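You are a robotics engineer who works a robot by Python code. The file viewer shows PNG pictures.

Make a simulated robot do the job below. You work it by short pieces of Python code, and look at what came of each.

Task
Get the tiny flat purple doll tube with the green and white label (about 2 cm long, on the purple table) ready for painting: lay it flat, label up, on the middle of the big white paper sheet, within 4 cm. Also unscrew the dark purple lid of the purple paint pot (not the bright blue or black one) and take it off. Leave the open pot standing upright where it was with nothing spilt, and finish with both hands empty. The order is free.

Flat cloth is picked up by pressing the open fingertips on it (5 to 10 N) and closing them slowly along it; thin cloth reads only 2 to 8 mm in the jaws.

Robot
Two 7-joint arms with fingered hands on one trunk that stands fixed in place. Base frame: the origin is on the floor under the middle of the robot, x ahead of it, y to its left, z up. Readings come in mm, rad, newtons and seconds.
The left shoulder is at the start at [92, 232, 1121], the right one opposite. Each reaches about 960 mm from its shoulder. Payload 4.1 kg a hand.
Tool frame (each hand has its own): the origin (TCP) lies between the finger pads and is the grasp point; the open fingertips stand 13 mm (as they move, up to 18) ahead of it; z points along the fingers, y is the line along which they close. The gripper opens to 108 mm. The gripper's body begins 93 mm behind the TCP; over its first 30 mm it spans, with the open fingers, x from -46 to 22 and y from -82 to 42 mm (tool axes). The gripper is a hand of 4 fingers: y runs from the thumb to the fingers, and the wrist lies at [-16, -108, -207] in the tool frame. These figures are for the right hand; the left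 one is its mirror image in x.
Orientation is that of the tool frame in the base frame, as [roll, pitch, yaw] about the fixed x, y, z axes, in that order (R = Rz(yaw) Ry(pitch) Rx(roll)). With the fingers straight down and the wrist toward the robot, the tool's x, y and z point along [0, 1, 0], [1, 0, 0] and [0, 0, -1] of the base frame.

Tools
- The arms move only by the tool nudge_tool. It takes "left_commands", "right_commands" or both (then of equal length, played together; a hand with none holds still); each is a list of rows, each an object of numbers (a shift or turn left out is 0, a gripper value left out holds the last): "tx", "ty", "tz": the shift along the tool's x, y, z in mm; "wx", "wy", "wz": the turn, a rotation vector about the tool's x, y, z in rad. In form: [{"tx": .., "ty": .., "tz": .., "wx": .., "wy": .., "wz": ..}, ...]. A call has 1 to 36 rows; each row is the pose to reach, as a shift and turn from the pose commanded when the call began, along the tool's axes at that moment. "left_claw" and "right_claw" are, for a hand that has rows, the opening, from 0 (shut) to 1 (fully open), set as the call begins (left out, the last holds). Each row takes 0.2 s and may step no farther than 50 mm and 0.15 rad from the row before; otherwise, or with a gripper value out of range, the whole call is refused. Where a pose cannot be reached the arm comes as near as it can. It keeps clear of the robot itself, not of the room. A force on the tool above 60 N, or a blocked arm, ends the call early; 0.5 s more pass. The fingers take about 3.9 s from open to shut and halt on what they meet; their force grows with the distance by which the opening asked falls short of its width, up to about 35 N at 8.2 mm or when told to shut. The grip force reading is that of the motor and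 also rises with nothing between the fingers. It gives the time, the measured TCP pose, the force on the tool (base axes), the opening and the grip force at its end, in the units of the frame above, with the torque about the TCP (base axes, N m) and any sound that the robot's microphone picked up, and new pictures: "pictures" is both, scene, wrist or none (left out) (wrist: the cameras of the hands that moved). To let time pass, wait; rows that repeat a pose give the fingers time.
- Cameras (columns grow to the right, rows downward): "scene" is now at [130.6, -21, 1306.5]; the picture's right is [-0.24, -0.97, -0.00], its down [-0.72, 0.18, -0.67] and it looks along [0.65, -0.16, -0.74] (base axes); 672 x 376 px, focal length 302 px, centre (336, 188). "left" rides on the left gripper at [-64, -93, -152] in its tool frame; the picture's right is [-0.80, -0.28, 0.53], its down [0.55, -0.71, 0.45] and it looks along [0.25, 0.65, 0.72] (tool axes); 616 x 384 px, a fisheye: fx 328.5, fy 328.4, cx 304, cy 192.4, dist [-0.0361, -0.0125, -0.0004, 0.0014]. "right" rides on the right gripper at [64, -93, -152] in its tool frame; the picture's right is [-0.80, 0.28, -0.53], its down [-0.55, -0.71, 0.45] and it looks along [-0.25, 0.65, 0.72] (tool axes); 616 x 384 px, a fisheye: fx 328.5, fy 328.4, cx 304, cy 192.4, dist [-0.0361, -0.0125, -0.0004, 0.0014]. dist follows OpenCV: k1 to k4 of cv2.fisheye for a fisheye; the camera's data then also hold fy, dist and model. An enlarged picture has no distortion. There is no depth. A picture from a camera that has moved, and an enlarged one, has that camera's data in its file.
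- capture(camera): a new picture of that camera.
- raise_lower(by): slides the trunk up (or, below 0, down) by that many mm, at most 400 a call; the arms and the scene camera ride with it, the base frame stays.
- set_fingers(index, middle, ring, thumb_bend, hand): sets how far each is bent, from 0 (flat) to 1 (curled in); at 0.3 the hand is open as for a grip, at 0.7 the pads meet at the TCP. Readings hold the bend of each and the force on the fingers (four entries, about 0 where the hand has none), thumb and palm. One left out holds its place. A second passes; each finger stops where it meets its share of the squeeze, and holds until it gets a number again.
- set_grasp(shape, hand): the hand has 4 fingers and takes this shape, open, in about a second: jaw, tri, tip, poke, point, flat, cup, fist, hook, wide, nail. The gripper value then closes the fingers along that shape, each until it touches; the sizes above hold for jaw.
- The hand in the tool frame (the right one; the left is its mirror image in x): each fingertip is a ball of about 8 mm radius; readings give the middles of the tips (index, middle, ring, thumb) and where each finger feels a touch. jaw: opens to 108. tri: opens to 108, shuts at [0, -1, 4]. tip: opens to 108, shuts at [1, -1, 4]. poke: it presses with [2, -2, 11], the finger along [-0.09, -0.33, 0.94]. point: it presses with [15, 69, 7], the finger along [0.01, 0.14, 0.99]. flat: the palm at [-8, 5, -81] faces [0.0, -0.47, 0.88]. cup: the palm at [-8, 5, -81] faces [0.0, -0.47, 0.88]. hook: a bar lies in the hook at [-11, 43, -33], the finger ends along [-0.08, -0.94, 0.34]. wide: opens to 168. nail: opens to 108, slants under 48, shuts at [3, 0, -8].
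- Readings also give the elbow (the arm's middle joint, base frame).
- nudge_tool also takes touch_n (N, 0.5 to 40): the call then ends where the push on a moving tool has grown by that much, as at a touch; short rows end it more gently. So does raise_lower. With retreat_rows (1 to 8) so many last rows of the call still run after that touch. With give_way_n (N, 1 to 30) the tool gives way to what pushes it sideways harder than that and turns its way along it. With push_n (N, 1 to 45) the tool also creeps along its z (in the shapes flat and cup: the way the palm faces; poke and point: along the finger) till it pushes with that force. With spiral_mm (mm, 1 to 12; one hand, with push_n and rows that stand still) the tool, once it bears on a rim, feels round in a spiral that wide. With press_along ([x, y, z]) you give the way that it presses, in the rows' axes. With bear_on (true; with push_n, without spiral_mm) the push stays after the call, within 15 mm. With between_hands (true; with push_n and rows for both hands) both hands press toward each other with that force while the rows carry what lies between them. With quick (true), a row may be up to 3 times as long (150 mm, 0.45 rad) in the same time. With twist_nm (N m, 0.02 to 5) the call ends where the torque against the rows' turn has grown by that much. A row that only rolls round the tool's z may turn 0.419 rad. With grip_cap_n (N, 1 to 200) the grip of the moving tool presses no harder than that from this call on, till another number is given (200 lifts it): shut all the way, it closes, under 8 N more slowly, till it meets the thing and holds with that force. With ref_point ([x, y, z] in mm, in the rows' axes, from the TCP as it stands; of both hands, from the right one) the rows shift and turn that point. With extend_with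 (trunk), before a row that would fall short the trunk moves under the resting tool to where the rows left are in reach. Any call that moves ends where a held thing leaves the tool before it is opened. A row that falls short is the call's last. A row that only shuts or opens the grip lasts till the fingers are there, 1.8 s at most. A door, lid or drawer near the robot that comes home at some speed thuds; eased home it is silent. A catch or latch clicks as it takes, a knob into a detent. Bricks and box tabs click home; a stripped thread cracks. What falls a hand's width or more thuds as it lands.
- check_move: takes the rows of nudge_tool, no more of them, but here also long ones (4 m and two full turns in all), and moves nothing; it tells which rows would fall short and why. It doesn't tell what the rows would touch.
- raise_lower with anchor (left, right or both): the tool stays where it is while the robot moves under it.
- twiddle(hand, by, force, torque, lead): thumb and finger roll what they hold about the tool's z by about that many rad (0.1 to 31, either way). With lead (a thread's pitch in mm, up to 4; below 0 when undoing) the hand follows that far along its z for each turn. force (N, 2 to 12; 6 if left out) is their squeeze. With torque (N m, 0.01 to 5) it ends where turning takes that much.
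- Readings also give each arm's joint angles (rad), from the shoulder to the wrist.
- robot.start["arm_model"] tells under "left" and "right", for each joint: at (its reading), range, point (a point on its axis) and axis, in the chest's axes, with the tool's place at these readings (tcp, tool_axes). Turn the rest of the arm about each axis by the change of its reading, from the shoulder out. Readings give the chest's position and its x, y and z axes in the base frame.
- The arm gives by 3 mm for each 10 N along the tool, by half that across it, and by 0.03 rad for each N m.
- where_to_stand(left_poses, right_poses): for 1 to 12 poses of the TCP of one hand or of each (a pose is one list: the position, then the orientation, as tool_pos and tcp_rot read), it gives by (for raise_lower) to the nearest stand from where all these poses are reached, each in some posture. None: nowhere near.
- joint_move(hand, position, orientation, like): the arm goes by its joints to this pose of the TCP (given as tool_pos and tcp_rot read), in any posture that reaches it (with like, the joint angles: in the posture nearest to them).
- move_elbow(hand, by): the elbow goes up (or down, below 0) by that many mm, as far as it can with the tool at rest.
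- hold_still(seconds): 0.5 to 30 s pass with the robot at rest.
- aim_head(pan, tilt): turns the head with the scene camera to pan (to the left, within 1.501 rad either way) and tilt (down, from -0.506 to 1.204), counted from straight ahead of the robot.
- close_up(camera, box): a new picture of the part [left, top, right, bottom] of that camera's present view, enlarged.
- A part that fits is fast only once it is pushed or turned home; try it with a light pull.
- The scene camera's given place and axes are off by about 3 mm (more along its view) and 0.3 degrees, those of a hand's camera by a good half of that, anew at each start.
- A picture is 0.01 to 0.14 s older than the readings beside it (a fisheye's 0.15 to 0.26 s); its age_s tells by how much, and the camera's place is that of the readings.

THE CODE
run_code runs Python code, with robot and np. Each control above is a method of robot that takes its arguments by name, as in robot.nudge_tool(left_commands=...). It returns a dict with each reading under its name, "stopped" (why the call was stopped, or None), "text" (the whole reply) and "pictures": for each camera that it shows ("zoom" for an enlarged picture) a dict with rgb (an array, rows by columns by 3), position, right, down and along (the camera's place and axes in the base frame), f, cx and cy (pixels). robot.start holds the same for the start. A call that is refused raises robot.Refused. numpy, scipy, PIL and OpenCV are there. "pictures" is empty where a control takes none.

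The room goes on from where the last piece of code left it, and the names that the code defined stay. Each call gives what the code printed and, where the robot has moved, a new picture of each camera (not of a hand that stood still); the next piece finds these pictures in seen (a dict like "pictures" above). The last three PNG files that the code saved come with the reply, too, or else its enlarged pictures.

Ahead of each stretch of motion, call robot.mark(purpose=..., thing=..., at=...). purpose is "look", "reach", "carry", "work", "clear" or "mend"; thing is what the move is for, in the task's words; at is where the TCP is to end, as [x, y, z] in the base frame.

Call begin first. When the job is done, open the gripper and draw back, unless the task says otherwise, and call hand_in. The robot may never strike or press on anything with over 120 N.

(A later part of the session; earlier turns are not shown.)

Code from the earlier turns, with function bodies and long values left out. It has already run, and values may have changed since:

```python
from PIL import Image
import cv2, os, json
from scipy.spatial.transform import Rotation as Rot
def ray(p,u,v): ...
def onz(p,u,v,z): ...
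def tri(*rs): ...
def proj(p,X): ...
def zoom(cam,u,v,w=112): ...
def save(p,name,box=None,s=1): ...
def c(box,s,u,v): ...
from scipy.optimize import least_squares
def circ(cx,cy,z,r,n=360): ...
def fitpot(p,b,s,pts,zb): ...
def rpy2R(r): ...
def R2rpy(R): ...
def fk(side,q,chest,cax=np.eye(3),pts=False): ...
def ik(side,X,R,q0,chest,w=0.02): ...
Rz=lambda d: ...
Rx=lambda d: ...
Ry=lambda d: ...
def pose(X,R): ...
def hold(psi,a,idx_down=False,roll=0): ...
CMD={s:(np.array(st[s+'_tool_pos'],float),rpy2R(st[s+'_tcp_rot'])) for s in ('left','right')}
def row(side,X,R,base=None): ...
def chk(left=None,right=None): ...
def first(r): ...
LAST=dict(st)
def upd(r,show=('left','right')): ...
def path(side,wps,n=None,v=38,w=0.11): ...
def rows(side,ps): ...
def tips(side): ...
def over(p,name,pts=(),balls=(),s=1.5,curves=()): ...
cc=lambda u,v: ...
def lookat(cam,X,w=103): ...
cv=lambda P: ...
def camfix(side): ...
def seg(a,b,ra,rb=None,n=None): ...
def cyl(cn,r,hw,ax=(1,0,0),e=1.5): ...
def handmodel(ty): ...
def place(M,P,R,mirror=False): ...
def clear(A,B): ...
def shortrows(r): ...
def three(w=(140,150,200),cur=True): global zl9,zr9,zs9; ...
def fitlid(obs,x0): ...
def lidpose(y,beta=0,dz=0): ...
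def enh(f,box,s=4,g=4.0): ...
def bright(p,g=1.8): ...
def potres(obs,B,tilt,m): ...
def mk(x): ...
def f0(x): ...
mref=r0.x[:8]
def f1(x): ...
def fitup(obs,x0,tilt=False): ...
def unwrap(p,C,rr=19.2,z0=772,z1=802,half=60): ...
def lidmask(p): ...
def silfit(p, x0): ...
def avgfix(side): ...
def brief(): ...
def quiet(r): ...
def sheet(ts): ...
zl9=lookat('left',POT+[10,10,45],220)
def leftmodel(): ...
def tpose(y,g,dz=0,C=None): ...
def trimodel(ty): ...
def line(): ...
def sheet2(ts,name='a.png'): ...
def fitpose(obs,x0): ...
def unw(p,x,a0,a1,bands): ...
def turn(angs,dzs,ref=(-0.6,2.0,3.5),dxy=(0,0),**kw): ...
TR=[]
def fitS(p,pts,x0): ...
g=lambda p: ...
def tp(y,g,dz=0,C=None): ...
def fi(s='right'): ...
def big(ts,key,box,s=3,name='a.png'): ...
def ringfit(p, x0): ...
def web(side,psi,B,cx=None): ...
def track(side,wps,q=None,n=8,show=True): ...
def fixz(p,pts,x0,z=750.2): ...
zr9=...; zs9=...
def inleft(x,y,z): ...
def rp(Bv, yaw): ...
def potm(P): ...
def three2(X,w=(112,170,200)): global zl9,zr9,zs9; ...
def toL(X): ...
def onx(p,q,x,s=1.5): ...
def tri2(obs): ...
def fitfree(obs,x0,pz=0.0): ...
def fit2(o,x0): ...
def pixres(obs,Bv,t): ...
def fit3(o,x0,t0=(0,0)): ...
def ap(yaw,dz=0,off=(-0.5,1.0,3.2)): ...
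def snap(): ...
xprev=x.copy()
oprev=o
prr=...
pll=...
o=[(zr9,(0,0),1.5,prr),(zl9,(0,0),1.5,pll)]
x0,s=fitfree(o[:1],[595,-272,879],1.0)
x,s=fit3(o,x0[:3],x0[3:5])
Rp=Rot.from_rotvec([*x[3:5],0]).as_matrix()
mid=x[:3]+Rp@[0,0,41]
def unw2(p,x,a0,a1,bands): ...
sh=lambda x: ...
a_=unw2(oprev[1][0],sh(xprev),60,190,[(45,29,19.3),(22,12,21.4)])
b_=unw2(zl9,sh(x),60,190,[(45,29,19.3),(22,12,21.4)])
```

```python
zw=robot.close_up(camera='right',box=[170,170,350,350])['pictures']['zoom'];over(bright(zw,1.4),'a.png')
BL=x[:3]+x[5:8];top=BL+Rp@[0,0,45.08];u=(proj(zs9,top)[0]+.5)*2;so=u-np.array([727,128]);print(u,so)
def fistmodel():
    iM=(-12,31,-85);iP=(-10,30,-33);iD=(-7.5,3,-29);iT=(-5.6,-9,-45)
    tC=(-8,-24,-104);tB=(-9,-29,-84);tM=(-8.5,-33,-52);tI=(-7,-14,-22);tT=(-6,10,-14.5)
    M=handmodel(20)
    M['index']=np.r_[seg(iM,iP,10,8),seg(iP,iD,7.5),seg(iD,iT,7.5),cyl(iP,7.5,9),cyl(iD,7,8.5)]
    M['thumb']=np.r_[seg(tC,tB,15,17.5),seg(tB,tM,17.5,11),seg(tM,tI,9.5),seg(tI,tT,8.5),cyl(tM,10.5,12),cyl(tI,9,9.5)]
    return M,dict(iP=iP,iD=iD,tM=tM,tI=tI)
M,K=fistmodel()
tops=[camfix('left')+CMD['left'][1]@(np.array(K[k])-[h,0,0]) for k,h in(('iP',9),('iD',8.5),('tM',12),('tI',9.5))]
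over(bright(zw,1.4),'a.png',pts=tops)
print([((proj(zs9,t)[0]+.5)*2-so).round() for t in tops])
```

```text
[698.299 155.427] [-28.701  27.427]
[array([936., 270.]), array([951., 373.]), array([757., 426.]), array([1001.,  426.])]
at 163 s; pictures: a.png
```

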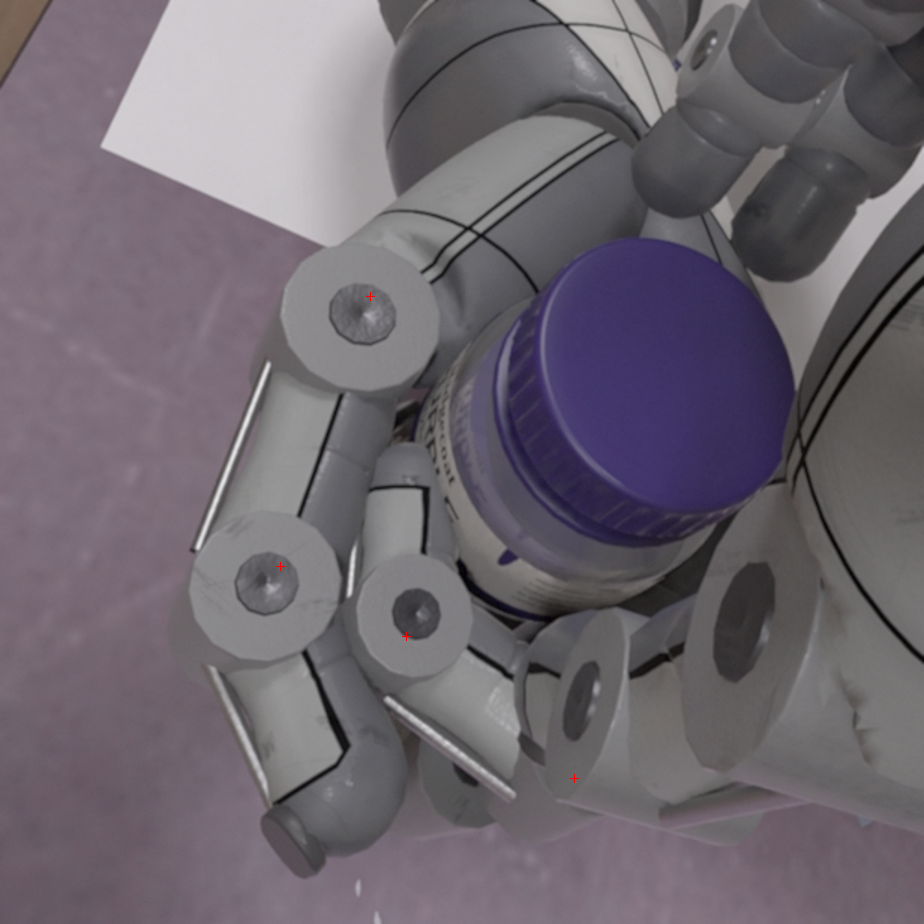

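```python
def T2(a,b): return toL(tri2([(zw,a,1.5),(zs9,tuple(np.array(b)+so-((proj(zs9,top)[0]-proj(zs9,top-x[5:8])[0])*2)),2)])+x[5:8])
for n_,a,b in(('tM',(363,313),(741,485)),('tI',(267,583),(1004,470)),('iD',(416,613),(930,391))): print(n_,T2(a,b).round(1))
print('iP',[onx(zs9,tuple(np.array((909,276))+so),xx,2).round(1) for xx in(-16,-18)])
def ony(p,q,y,s=2):
    o,d=ray(p,*c((0,0),s,*q));o=toL(o);d=CMD['left'][1].T@d;return o+d*(y-o[1])/d[1]
print('thumb base top',[ony(zs9,tuple(np.array((460,336))+so),yy).round(1) for yy in(-28,-22)])
print('palm top',[ony(zs9,tuple(np.array((520,233))+so),yy).round(1) for yy in(28,33)])
def drawM(p,M,P,R,name,s,off=(0,0)):
    im=cv2.resize(bright(p,1.4)['rgb'],None,fx=s,fy=s,interpolation=cv2.INTER_CUBIC)
    for k,v in place(M,P,R).items():
        m=np.zeros(im.shape[:2],np.uint8);u=(proj(p,v[:,:3])+.5)*s-off;rr=v[:,3]*p['f']*s/np.linalg.norm(v[:,:3]-p['position'],axis=1)*(1.1 if s==2 else 1)
        for a,b in zip(u,rr): cv2.circle(m,(int(a[0]),int(a[1])),int(b),1,-1)
        if k!='cam': cv2.drawContours(im,cv2.findContours(m,cv2.RETR_EXTERNAL,cv2.CHAIN_APPROX_NONE)[0],-1,(0,255,0),1)
    Image.fromarray(im).save(name)
drawM(zs9,M,camfix('left'),CMD['left'][1],'a.png',2,so)
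```

```text
tM [-13.5 -34.2 -52.3]
tI [-11.4 -15.2 -20.1]
iD [-14.4  -0.1 -31. ]
iP [array([-16. ,  35.5, -36.2]), array([-18. ,  29.6, -36.4])]
thumb base top [array([-25.5, -28. , -90.6]), array([-23.3, -22. , -91.1])]
palm top [array([-19.,  28., -89.]), array([-17.3,  33. , -89.3])]
at 163 s; pictures: a.png
```

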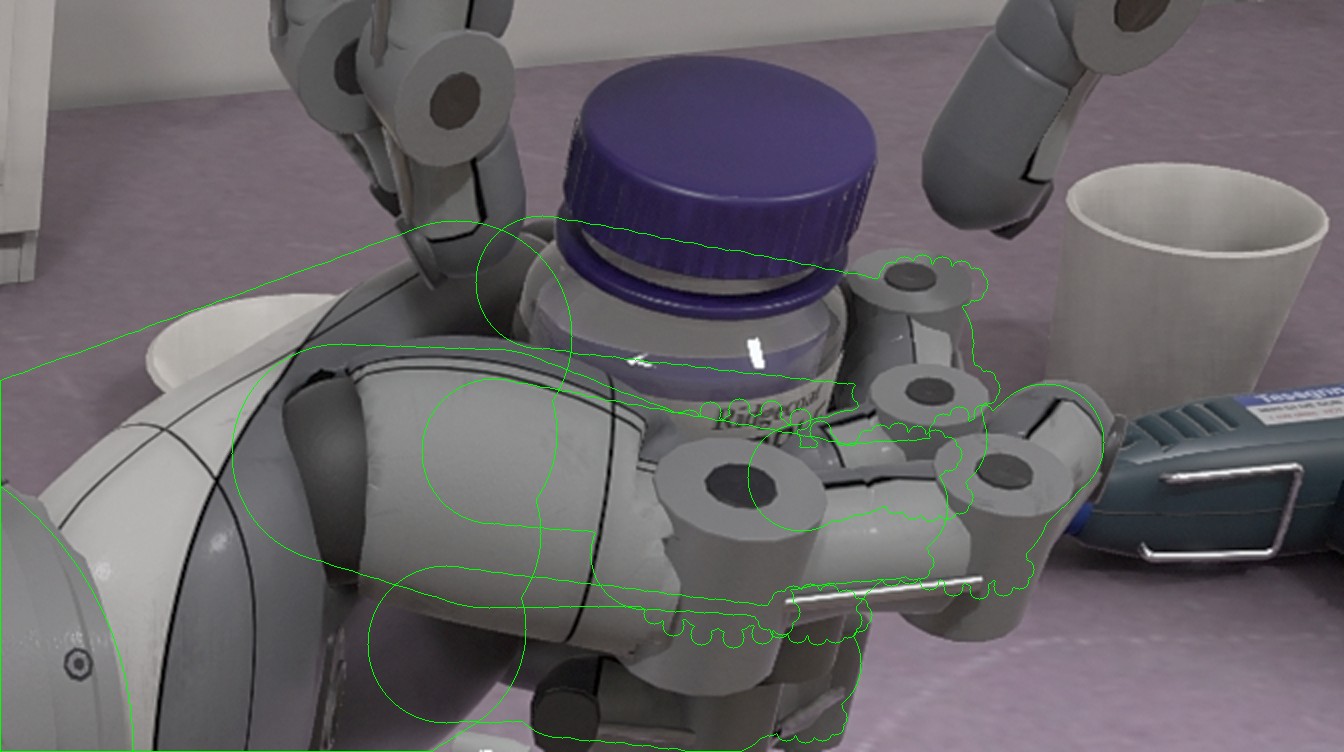

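```python
def fistmodel():
    iM=(-11,31,-85);iP=(-8.5,31,-36);iD=(-6.5,0,-31);iT=(-5.6,-9,-45)
    tC=(-5,-22,-104);tB=(-4.5,-27,-86);tM=(-2.5,-34,-52);tI=(-3,-15,-20);tT=(-6,10,-14.5)
    M=handmodel(20)
    M['index']=np.r_[seg(iM,iP,10,8),seg(iP,iD,7.5),seg(iD,iT,7.5),cyl(iP,7.5,9),cyl(iD,7,8.5)]
    M['thumb']=np.r_[seg(tC,tB,15,18),seg(tB,(-3,-31,-66),18,14),seg(tM,tI,9.5),seg(tI,tT,8.5),cyl(tM,10.5,12),cyl(tI,9,9.5)]
    M['palm']=np.concatenate([seg((x,22,-97),(x*.8+3,-55,-138),15,23) for x in(-6,6,20,34)])
    return M
FM=fistmodel();LM=place(FM,camfix('left'),CMD['left'][1])
RPOT=Rp;BP=x[:3]+0.3*x[5:8];MID=BP+RPOT@[0,0,40.8]
PM=place({'body':np.r_[cyl((0,0,12),21.5,12,(0,0,1))],'ring':cyl((0,0,32.5),18.7,1.5,(0,0,1)),'lid':cyl((0,0,41),19.3,4.6,(0,0,1))},BP,RPOT)
def wp(psi,q=(7,0.5,-67.5),a=0):
    R=RPOT@hold(psi,a);return MID-R@np.array(q,float),R
for psi in range(-15,106,15): print(psi,clear(place(FM,*wp(psi),mirror=True),LM)[:2],clear(place(FM,*wp(psi),mirror=True),{k:PM[k] for k in('body','ring')})[:3])
OM=trimodel(44);OM['palm']=FM['palm']
P0,R0=CMD['right']
wps=[(P0+[0,0,22],R0),wp(0,(8,0,32),75),wp(10,(32,0,5),35),wp(15,(22,0,-30),6),wp(15,(9.5,0,-52))]
ps=path('right',wps,n=22)
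print([(clear(place(OM,*p,mirror=True),LM)[0][0],clear(place(OM,*p,mirror=True),PM)[0][0]) for p in ps])
print(max(Rot.from_matrix(a[1].T@b[1]).magnitude() for a,b in zip(ps,ps[1:])))
print(first(chk(right=ps+[wp(p) for p in(15,30,45,60,75)])))
q=track('right',wps+[wp(p) for p in(15,45,75)])
```

```text
-15 [(2.5, 'index', 'thumb'), (3.0, 'palm', 'thumb')] [(0.0, 'thumb', 'ring'), (3.3, 'index', 'ring'), (4.2, 'palm', 'ring')]
0 [(2.1, 'index', 'thumb'), (5.1, 'palm', 'thumb')] [(-0.3, 'thumb', 'ring'), (3.2, 'index', 'ring'), (4.2, 'palm', 'ring')]
15 [(3.1, 'index', 'thumb'), (6.8, 'palm', 'thumb')] [(-0.2, 'thumb', 'ring'), (3.5, 'index', 'ring'), (4.4, 'palm', 'ring')]
30 [(3.9, 'index', 'thumb'), (7.6, 'palm', 'thumb')] [(-0.2, 'thumb', 'ring'), (3.1, 'index', 'ring'), (4.2, 'palm', 'ring')]
45 [(4.5, 'index', 'thumb'), (8.1, 'palm', 'thumb')] [(-0.3, 'thumb', 'ring'), (3.5, 'index', 'ring'), (4.5, 'palm', 'ring')]
60 [(5.3, 'index', 'thumb'), (8.3, 'palm', 'index')] [(-0.1, 'thumb', 'ring'), (3.2, 'index', 'ring'), (4.2, 'palm', 'ring')]
75 [(5.7, 'index', 'thumb'), (8.6, 'thumb', 'index')] [(-0.3, 'thumb', 'ring'), (3.3, 'index', 'ring'), (4.3, 'palm', 'ring')]
90 [(7.4, 'index', 'thumb'), (8.3, 'palm', 'index')] [(-0.0, 'thumb', 'ring'), (3.5, 'index', 'ring'), (4.3, 'palm', 'ring')]
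105 [(7.8, 'thumb', 'index'), (7.9, 'index', 'thumb')] [(-0.2, 'thumb', 'ring'), (3.1, 'index', 'ring'), (4.2, 'palm', 'ring')]
[(25.1, 17.9), (31.6, 21.3), (34.8, 23.0), (36.1, 24.9), (36.6, 26.2), (36.0, 26.4), (35.5, 26.3), (34.9, 26.0), (34.2, 25.4), (33.3, 24.7), (32.4, 23.7), (31.2, 22.8), (29.7, 22.3), (28.5, 22.3), (27.3, 22.8), (25.8, 23.5), (24.1, 24.0), (22.4, 23.5), (20.5, 21.3), (17.3, 19.2), (12.2, 11.4), (5.0, 4.4)]
0.10091773736359458
every row is in reach
right [ 1.83  1.38 -1.57  1.37 -0.63  1.35  2.04] 0.0 0.0 elbow [ 290. -524. 1051.] wr [ 580. -388. 1148.] [ 587. -354. 1105.] low 1086
right [ 1.83  1.48 -1.5   1.55 -0.74  1.2   1.87] 0.0 0.0 elbow [ 257. -544. 1052.] wr [ 527. -376. 1153.] [ 542. -344. 1112.] low 1107
right [ 1.53  1.72 -1.34  1.93 -0.64  0.56  1.2 ] 0.0 0.0 elbow [ 178. -590. 1013.] wr [ 448. -401. 1070.] [ 480. -362. 1047.] low 1047
right [ 0.58  1.56 -0.53  2.08 -0.13  0.23  0.15] 0.0 0.0 elbow [ 176. -611.  897.] wr [ 445. -419.  964.] [ 479. -376.  963.] low 963
right [ 0.55  1.41 -0.49  2.03 -0.18  0.22  0.05] 0.0 0.0 elbow [ 199. -603.  847.] wr [ 464. -415.  935.] [ 498. -372.  938.] low 935
right [ 0.61  1.39 -0.55  1.99 -0.19  0.23  0.05] 0.0 0.0 elbow [ 213. -598.  846.] wr [ 480. -412.  934.] [ 513. -368.  937.] low 934
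right [ 0.83  1.3  -0.71  1.66 -0.16  0.94  0.02] 0.0 0.0 elbow [ 267. -574.  850.] wr [ 564. -446.  943.] [ 572. -391.  943.] low 935
right [ 1.07  1.11 -0.86  1.29 -0.18  1.59  0.02] 0.0 0.0 elbow [ 343. -521.  856.] wr [ 654. -433.  951.] [ 634. -382.  949.] low 944
at 163 s; pictures: scene
```

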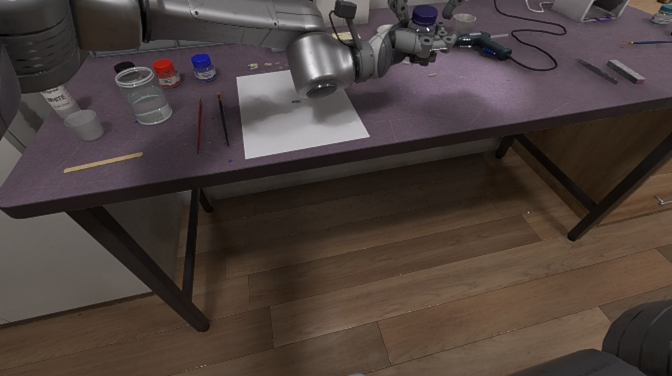

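```python
wps=[(P0+[0,0,20],R0),wp(3,(8,0,28),75),wp(17,(28,0,2),35),wp(22,(20,0,-30),6),wp(22,(10,0,-54))]
ps=path('right',wps,n=19)
print(min(min(clear(place(OM,*p,mirror=True),LM)[0][0],clear(place(OM,*p,mirror=True),PM)[0][0]) for p in ps[:-2]),first(chk(right=ps)))
robot.mark(purpose='reach',thing='dark purple lid of the purple paint pot',at=[float(v) for v in wp(22)[0]])
quiet(robot.nudge_tool(right_commands=rows('right',ps),right_claw=76/108));line();fi();print(ps[-1][0],camfix('right'),camfix('left'),LAST['right_elbow'],LAST['right_joint angles'],LAST['chest position'])
three2(inleft(-35,0,-62),w=(130,200,200))
```

```text
16.6 every row is in reach
167.2 yaw 262.8 T [-0.05, 0.02, 0.02] [-0.03, 0.03, 0.0] F [-0.3, 0.5, 0.3] [0.2, 0.3, 0.1] ff [0.0, 0.0, 0.0, 0.0, 0.0, 0.0] [78.3, 0.0, 0.0, 0.0, 17.1, 54.2] 
     ['left_touch: [[-4.2, -9.4, -45.9], -, -, [-10.8, -18.0, -70.8]]'] [ 636.817 -250.674  933.317] None []
    right bend [0.42, 0.42, 0.95, 0.42] tips [[8.9, 45.1, 3.8], [-9.0, 45.1, 4.4], [-27.0, -7.5, -60.4], [-5.2, -45.2, 3.3]] w 75.6 grip 0.1
[ 636.871 -250.243  934.596] [ 637.133 -250.548  932.834] [ 556.68  -327.881  880.295] [196.7, -603.6, 892.3] [0.681, 1.529, -0.686, 2.059, 0.257, 0.34, -0.34] [3.2, -2.7, 879.4]
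at 167 s; pictures: scene, right, a.png, b.png, c.png
```

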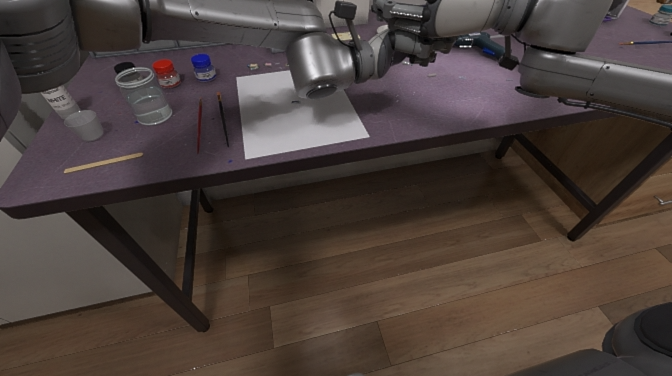

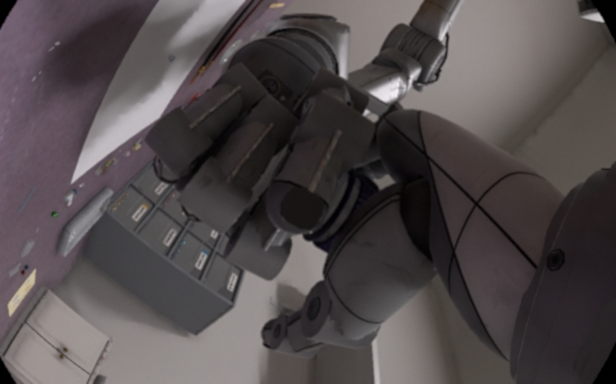

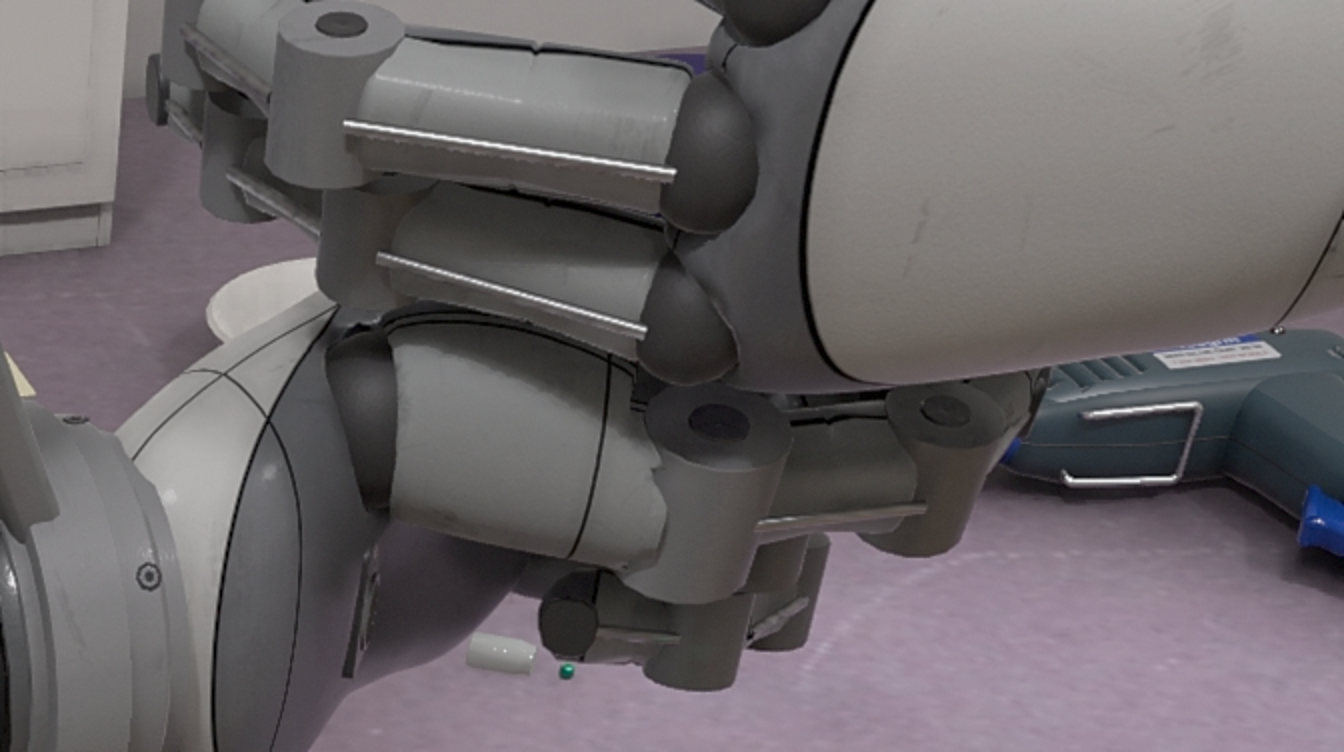

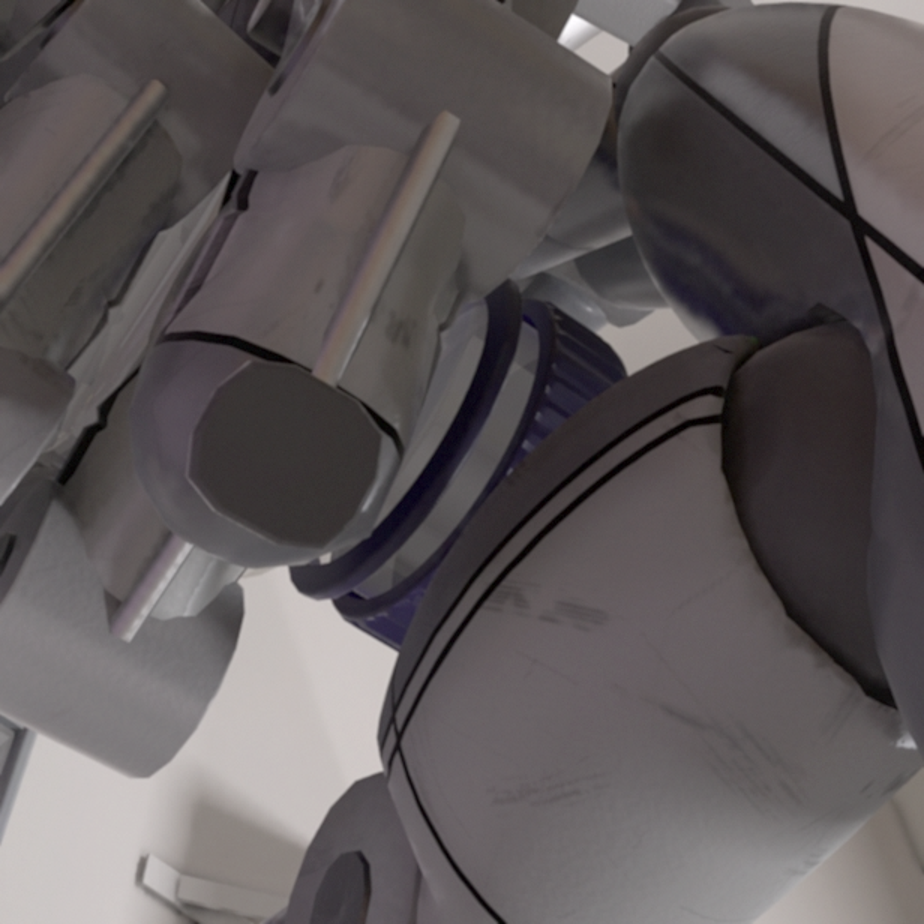

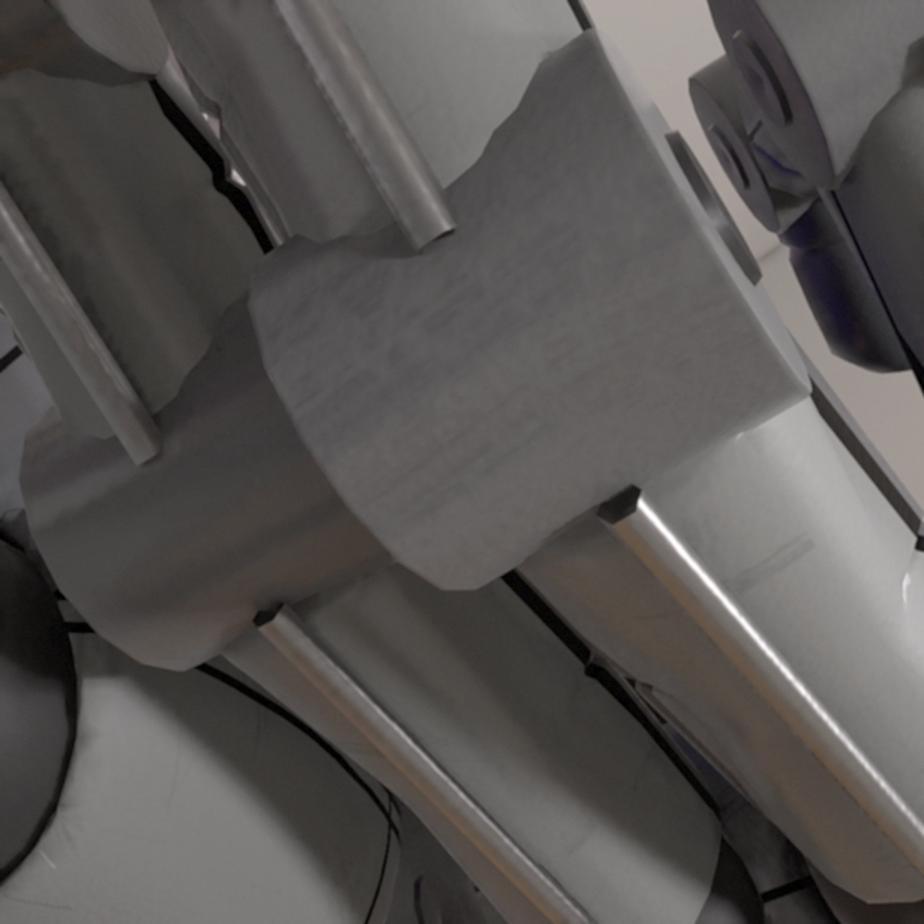

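```python
def toR(X): return CMD['right'][1].T@(np.array(X)-camfix('right'))
def fitlow(p,lb,rg,B0,t):
    global mref
    keep=mref.copy();mref=mref.copy();mref[4]=32.9;mref[5]=18.5
    r=least_squares(lambda b:pixres([(p,(0,0),1.5,{'lidbot':lb,'ring':rg})],b,t)+list(0.15*(b-B0)),B0,loss='soft_l1',f_scale=0.5);mref=keep;return r.x,np.std(r.fun)
TILT=x[3:5].copy()
b,s=fitlow(zr9,[(555,320),(545,385),(510,465),(460,540),(400,600),(350,619),(335,606),(535,300)],[(522,310),(505,385),(465,460),(405,540),(340,592),(300,590)],BP,TILT)
print(b,BP,s,toR(b+RPOT@[0,0,40.8]),toR(MID))
over(bright(zr9,1.6),'a.png',curves=[circ(0,0,z,r_)@RPOT.T+b for z,r_ in((45.08,18.6),(36.5,19.4),(32.9,18.5))])
```

```text
[ 594.304 -270.252  879.631] [ 591.909 -271.013  879.426] 0.3295219644801845 [  8.556   0.152 -51.412] [  8.554   0.351 -53.925]
at 167 s; pictures: a.png
```

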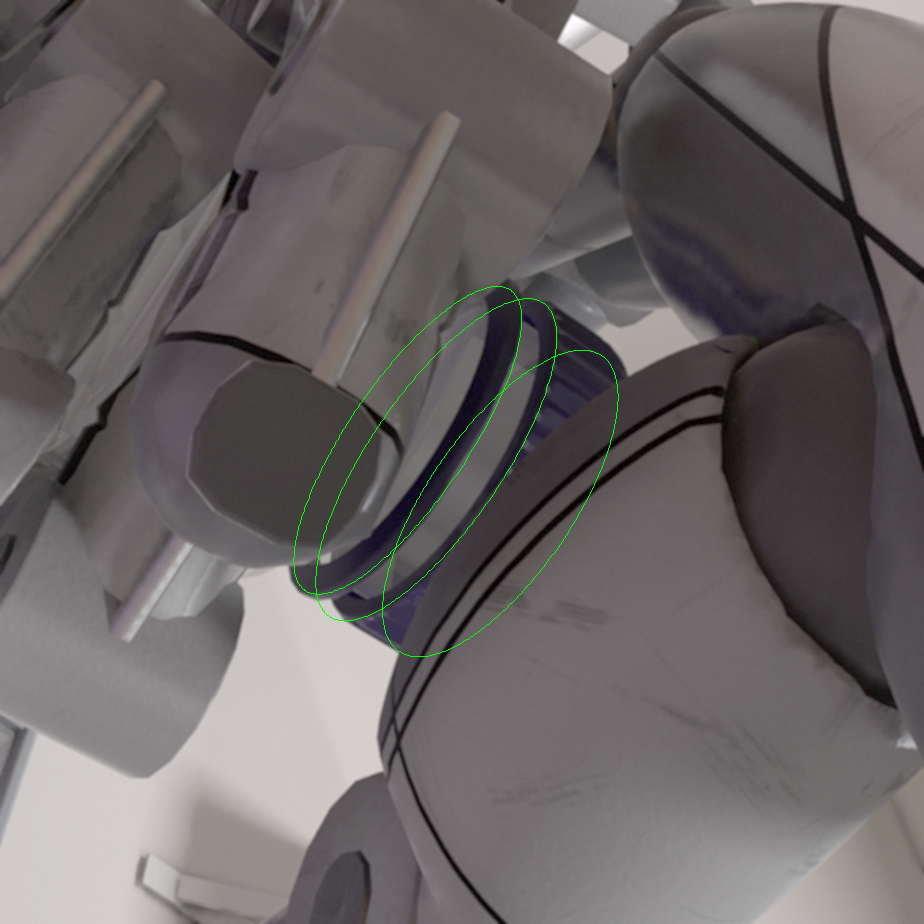

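```python
quiet(robot.nudge_tool(right_commands=[dict(tx=a,ty=b_,tz=c_) for a,b_,c_ in((1,-0.4,4),(1.6,-0.7,8),(1.7,-0.8,11),(1.7,-0.8,13),(1.7,-0.8,14.5))],touch_n=3));line();fi();print(toR(MID))
zr9=lookat('right',MID,200);over(bright(zr9,1.6),'a.png',curves=[circ(0,0,z,r_)@RPOT.T+b for z,r_ in((36.5,19.4),)])
zs9=lookat('scene',MID,130);over(bright(zs9,1.4),'b.png',s=2)
```

```text
168.7 yaw 262.8 T [0.01, -0.01, -0.02] [-0.03, 0.05, -0.06] F [-1.4, -0.5, -0.2] [0.8, 0.2, 0.3] ff [0.0, 0.0, 0.0, 0.0, 0.0, 1.1] [73.7, 0.1, 0.1, 0.0, 16.7, 48.7] 
     ['left_touch: [[-4.6, -9.0, -46.1], -, -, [-10.2, -18.2, -71.2]]'] [ 649.867 -245.224  933.017] None []
    right bend [0.42, 0.42, 0.95, 0.42] tips [[8.9, 45.1, 3.8], [-9.0, 45.1, 4.4], [-27.0, -7.5, -60.4], [-5.2, -45.2, 3.3]] w 75.6 grip 0.1
[  7.608  -0.249 -68.698]
at 169 s; pictures: scene, right, a.png, b.png
```

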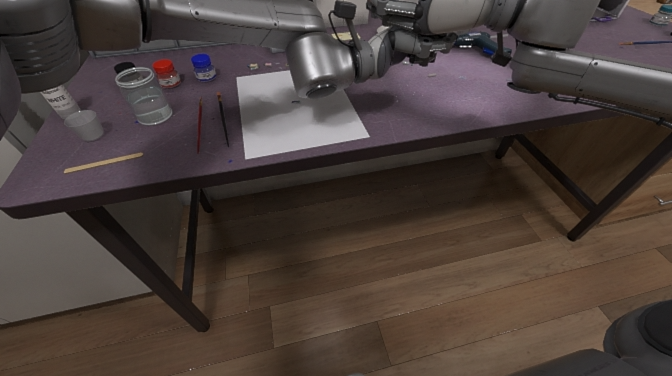

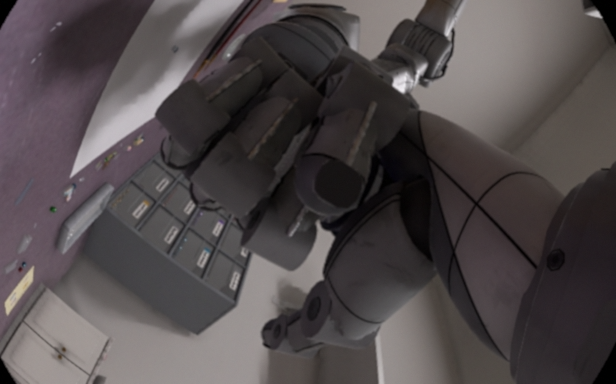

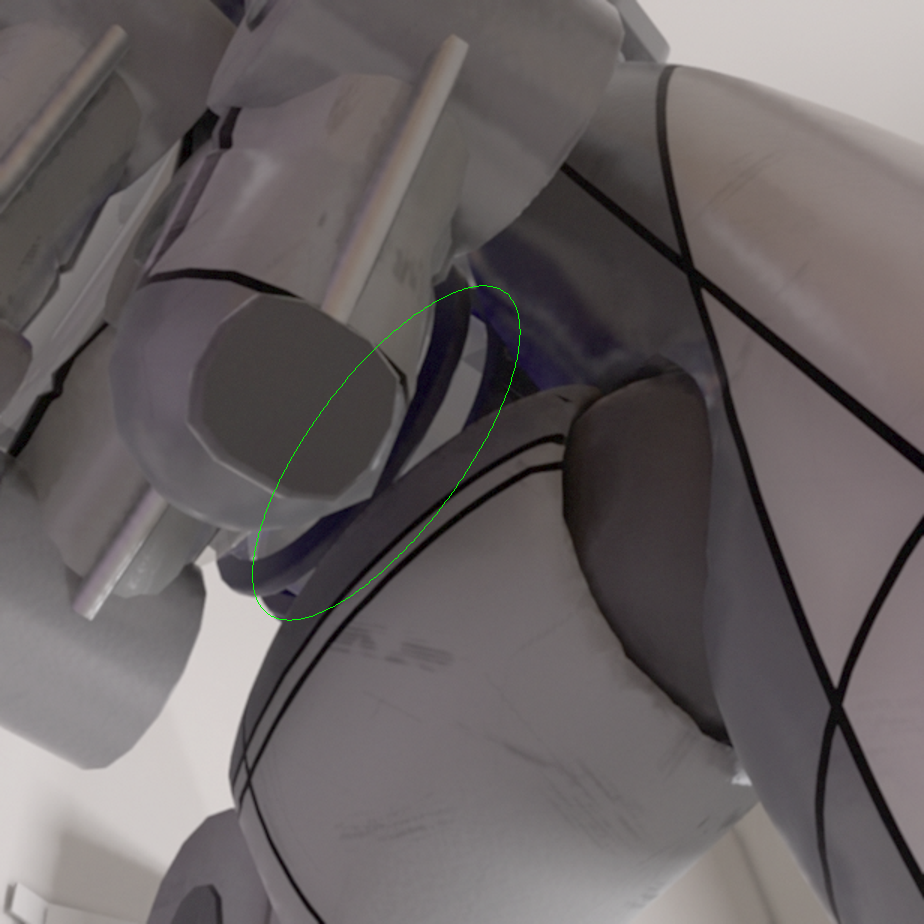

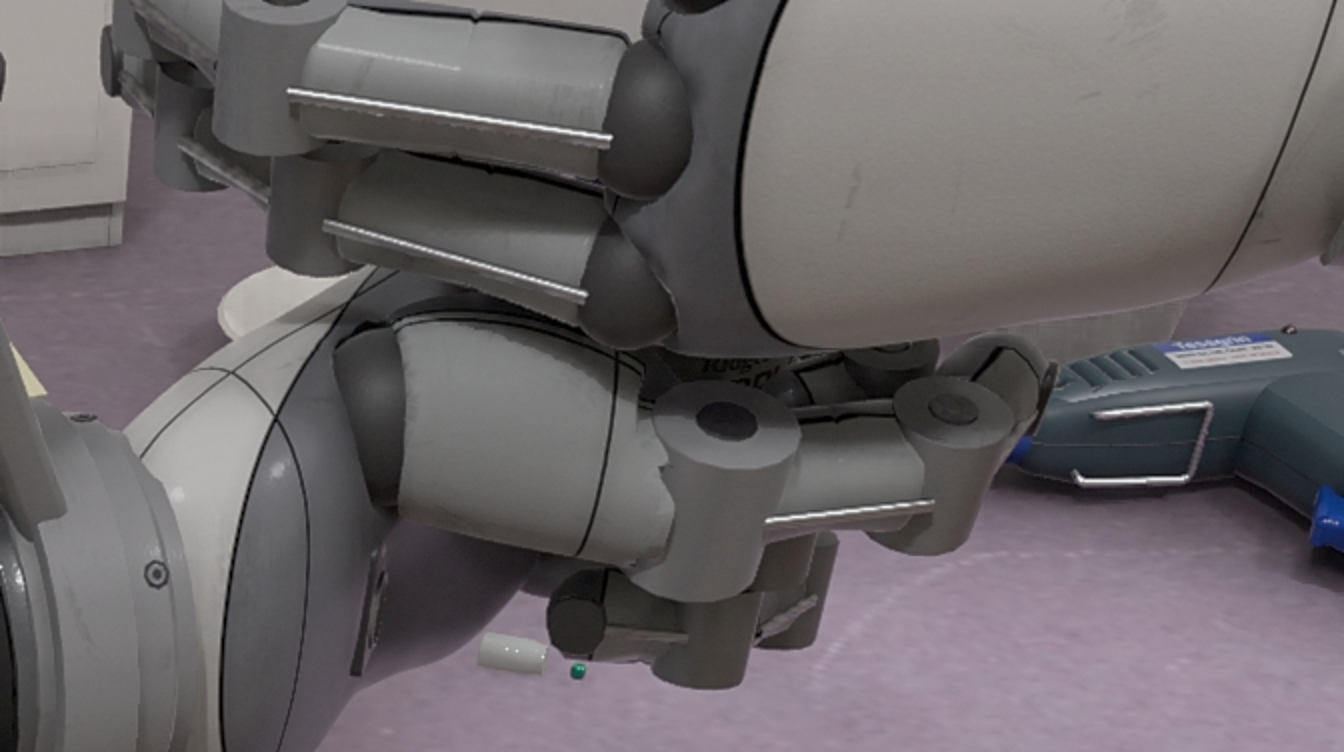

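```python
quiet(robot.set_fingers(hand='right',index=1.0,middle=1.0,ring=1.0));line();fi()
if LAST['right_finger forces'][0]<5: quiet(robot.hold_still(seconds=0.8));line();fi()
three2(MID,w=(130,200,200))
```

```text
170.0 yaw 262.8 T [0.02, 0.01, -0.01] [-0.03, 0.06, -0.07] F [-1.8, -1.5, 0.4] [1.6, 0.4, -0.7] ff [0.0, 0.1, 0.1, 0.0, 0.1, 1.2] [73.6, 0.1, 0.0, 0.0, 16.8, 48.1] 
     ['left_touch: [[-4.1, -8.7, -45.7], -, -, [-9.6, -18.1, -71.1]]'] [ 649.917 -245.174  932.867] None []
    right bend [0.79, 0.8, 1.0, 0.48] tips [[5.3, -12.4, -13.8], [-10.2, -8.8, -18.2], [-27.4, -10.2, -66.7], [-5.0, -45.6, 2.2]] w 23.4 grip 0.7
170.8 yaw 262.8 T [0.0, -0.02, 0.01] [-0.05, 0.02, -0.08] F [-1.9, 0.2, 0.8] [1.4, -0.3, -0.4] ff [0.0, 0.1, 0.0, 0.1, 0.0, 1.3] [77.3, 0.1, 0.0, 0.0, 17.0, 53.3] 
     ['left_touch: [[-4.7, -8.8, -45.7], -, -, [-10.0, -17.3, -70.5]]'] [ 649.917 -245.124  932.867] None []
    right bend [0.86, 0.92, 1.0, 0.12] tips [[3.9, -18.7, -30.1], [-10.4, -19.5, -46.8], [-27.4, -10.2, -66.7], [-5.0, -45.6, 2.2]] w 28.4 grip 0.0
at 171 s; pictures: scene, right, a.png, b.png, c.png
```

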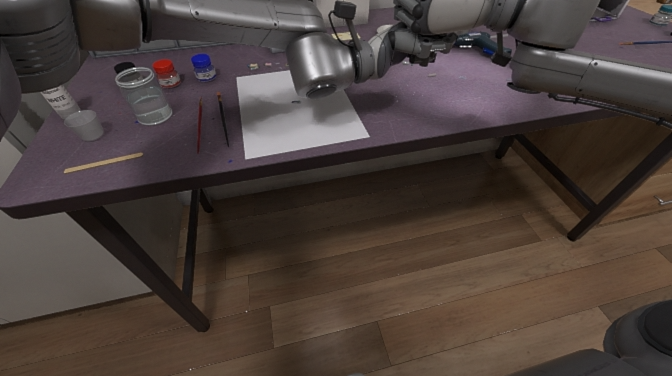

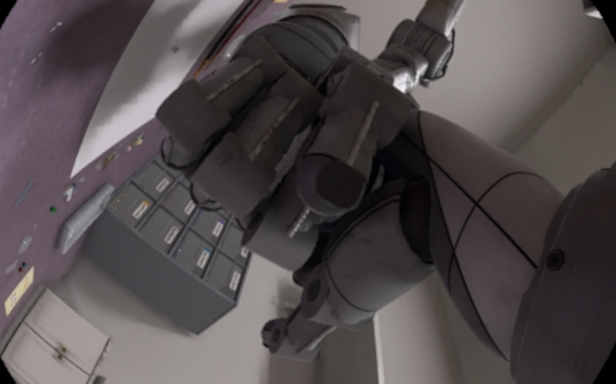

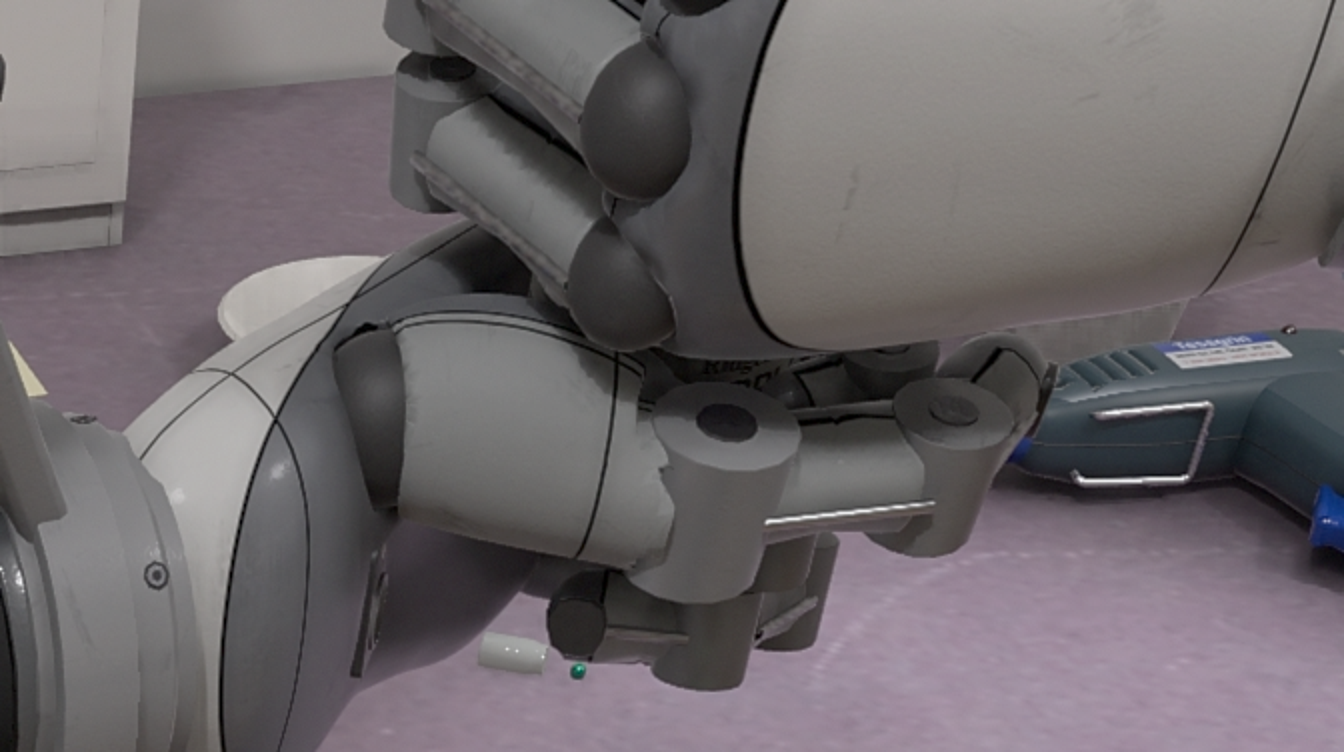

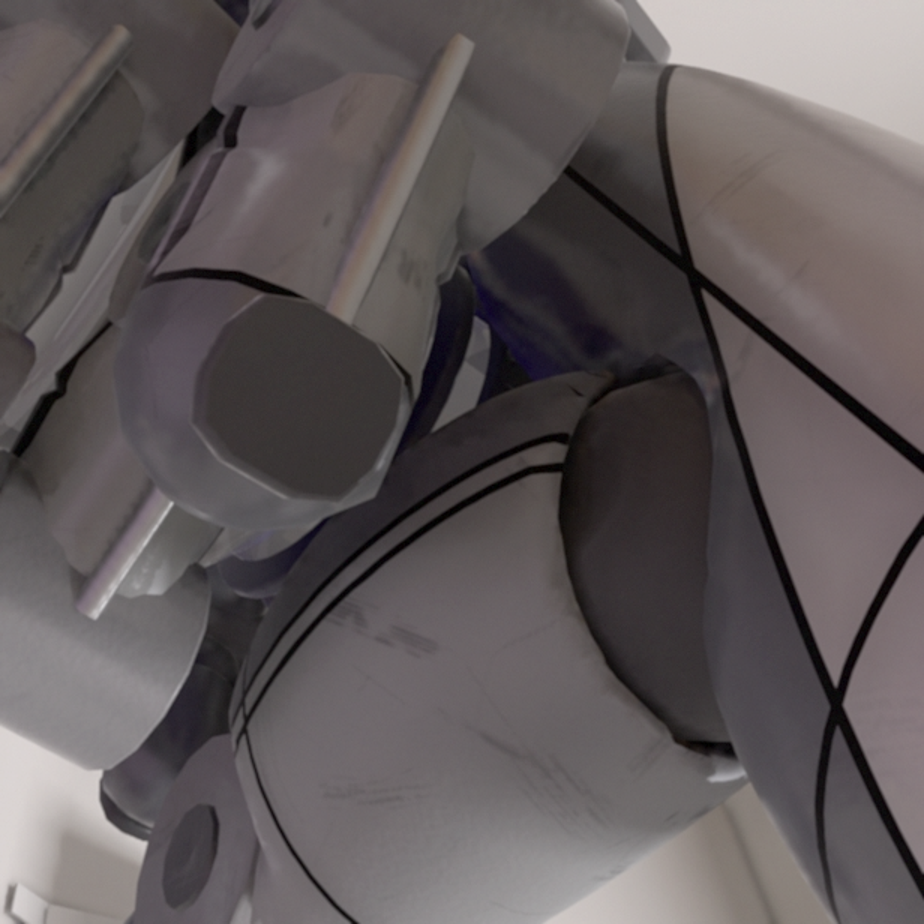

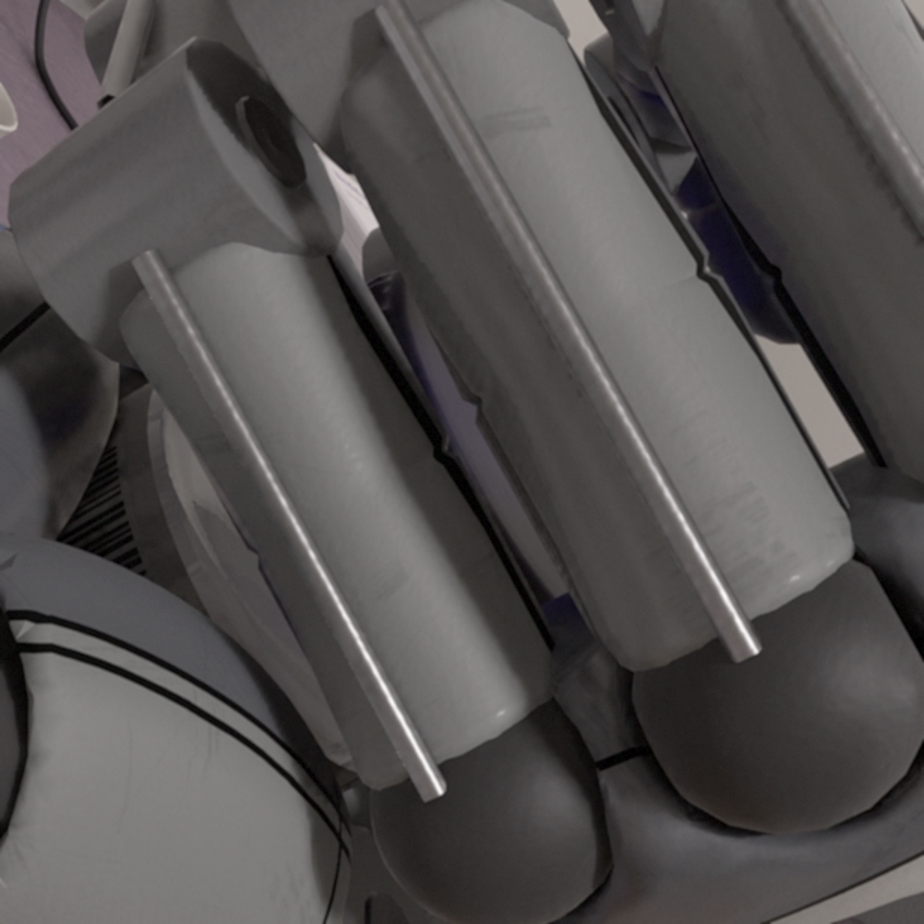

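```python
quiet(robot.nudge_tool(right_commands=[dict(tx=1.6)]*6));line();fi();print(toR(MID))
three2(MID,w=(130,200,200))
```

```text
172.2 yaw 261.5 T [-0.03, 0.0, 0.14] [-0.06, 0.0, 0.07] F [0.7, -0.7, 0.2] [-1.6, 0.6, -0.3] ff [9.1, 0.1, 0.0, 0.1, 0.1, 8.0] [77.9, 0.1, 0.0, 0.0, 18.5, 52.1] 
     ['left_touch: [[-4.5, -9.4, -46.3], -, -, [-11.1, -17.7, -71.0]]', 'right_touch: [[4.5, -12.8, -54.0], -, -, -]'] [ 650.575 -245.508  932.208] None []
    right bend [0.94, 1.0, 1.0, 0.12] tips [[4.8, -15.0, -50.0], [-10.1, -8.1, -61.5], [-27.4, -10.2, -66.7], [-5.0, -45.6, 2.2]] w 47.2 grip 8.5
[  6.725  -0.444 -68.747]
at 172 s; pictures: scene, right, a.png, b.png, c.png
```

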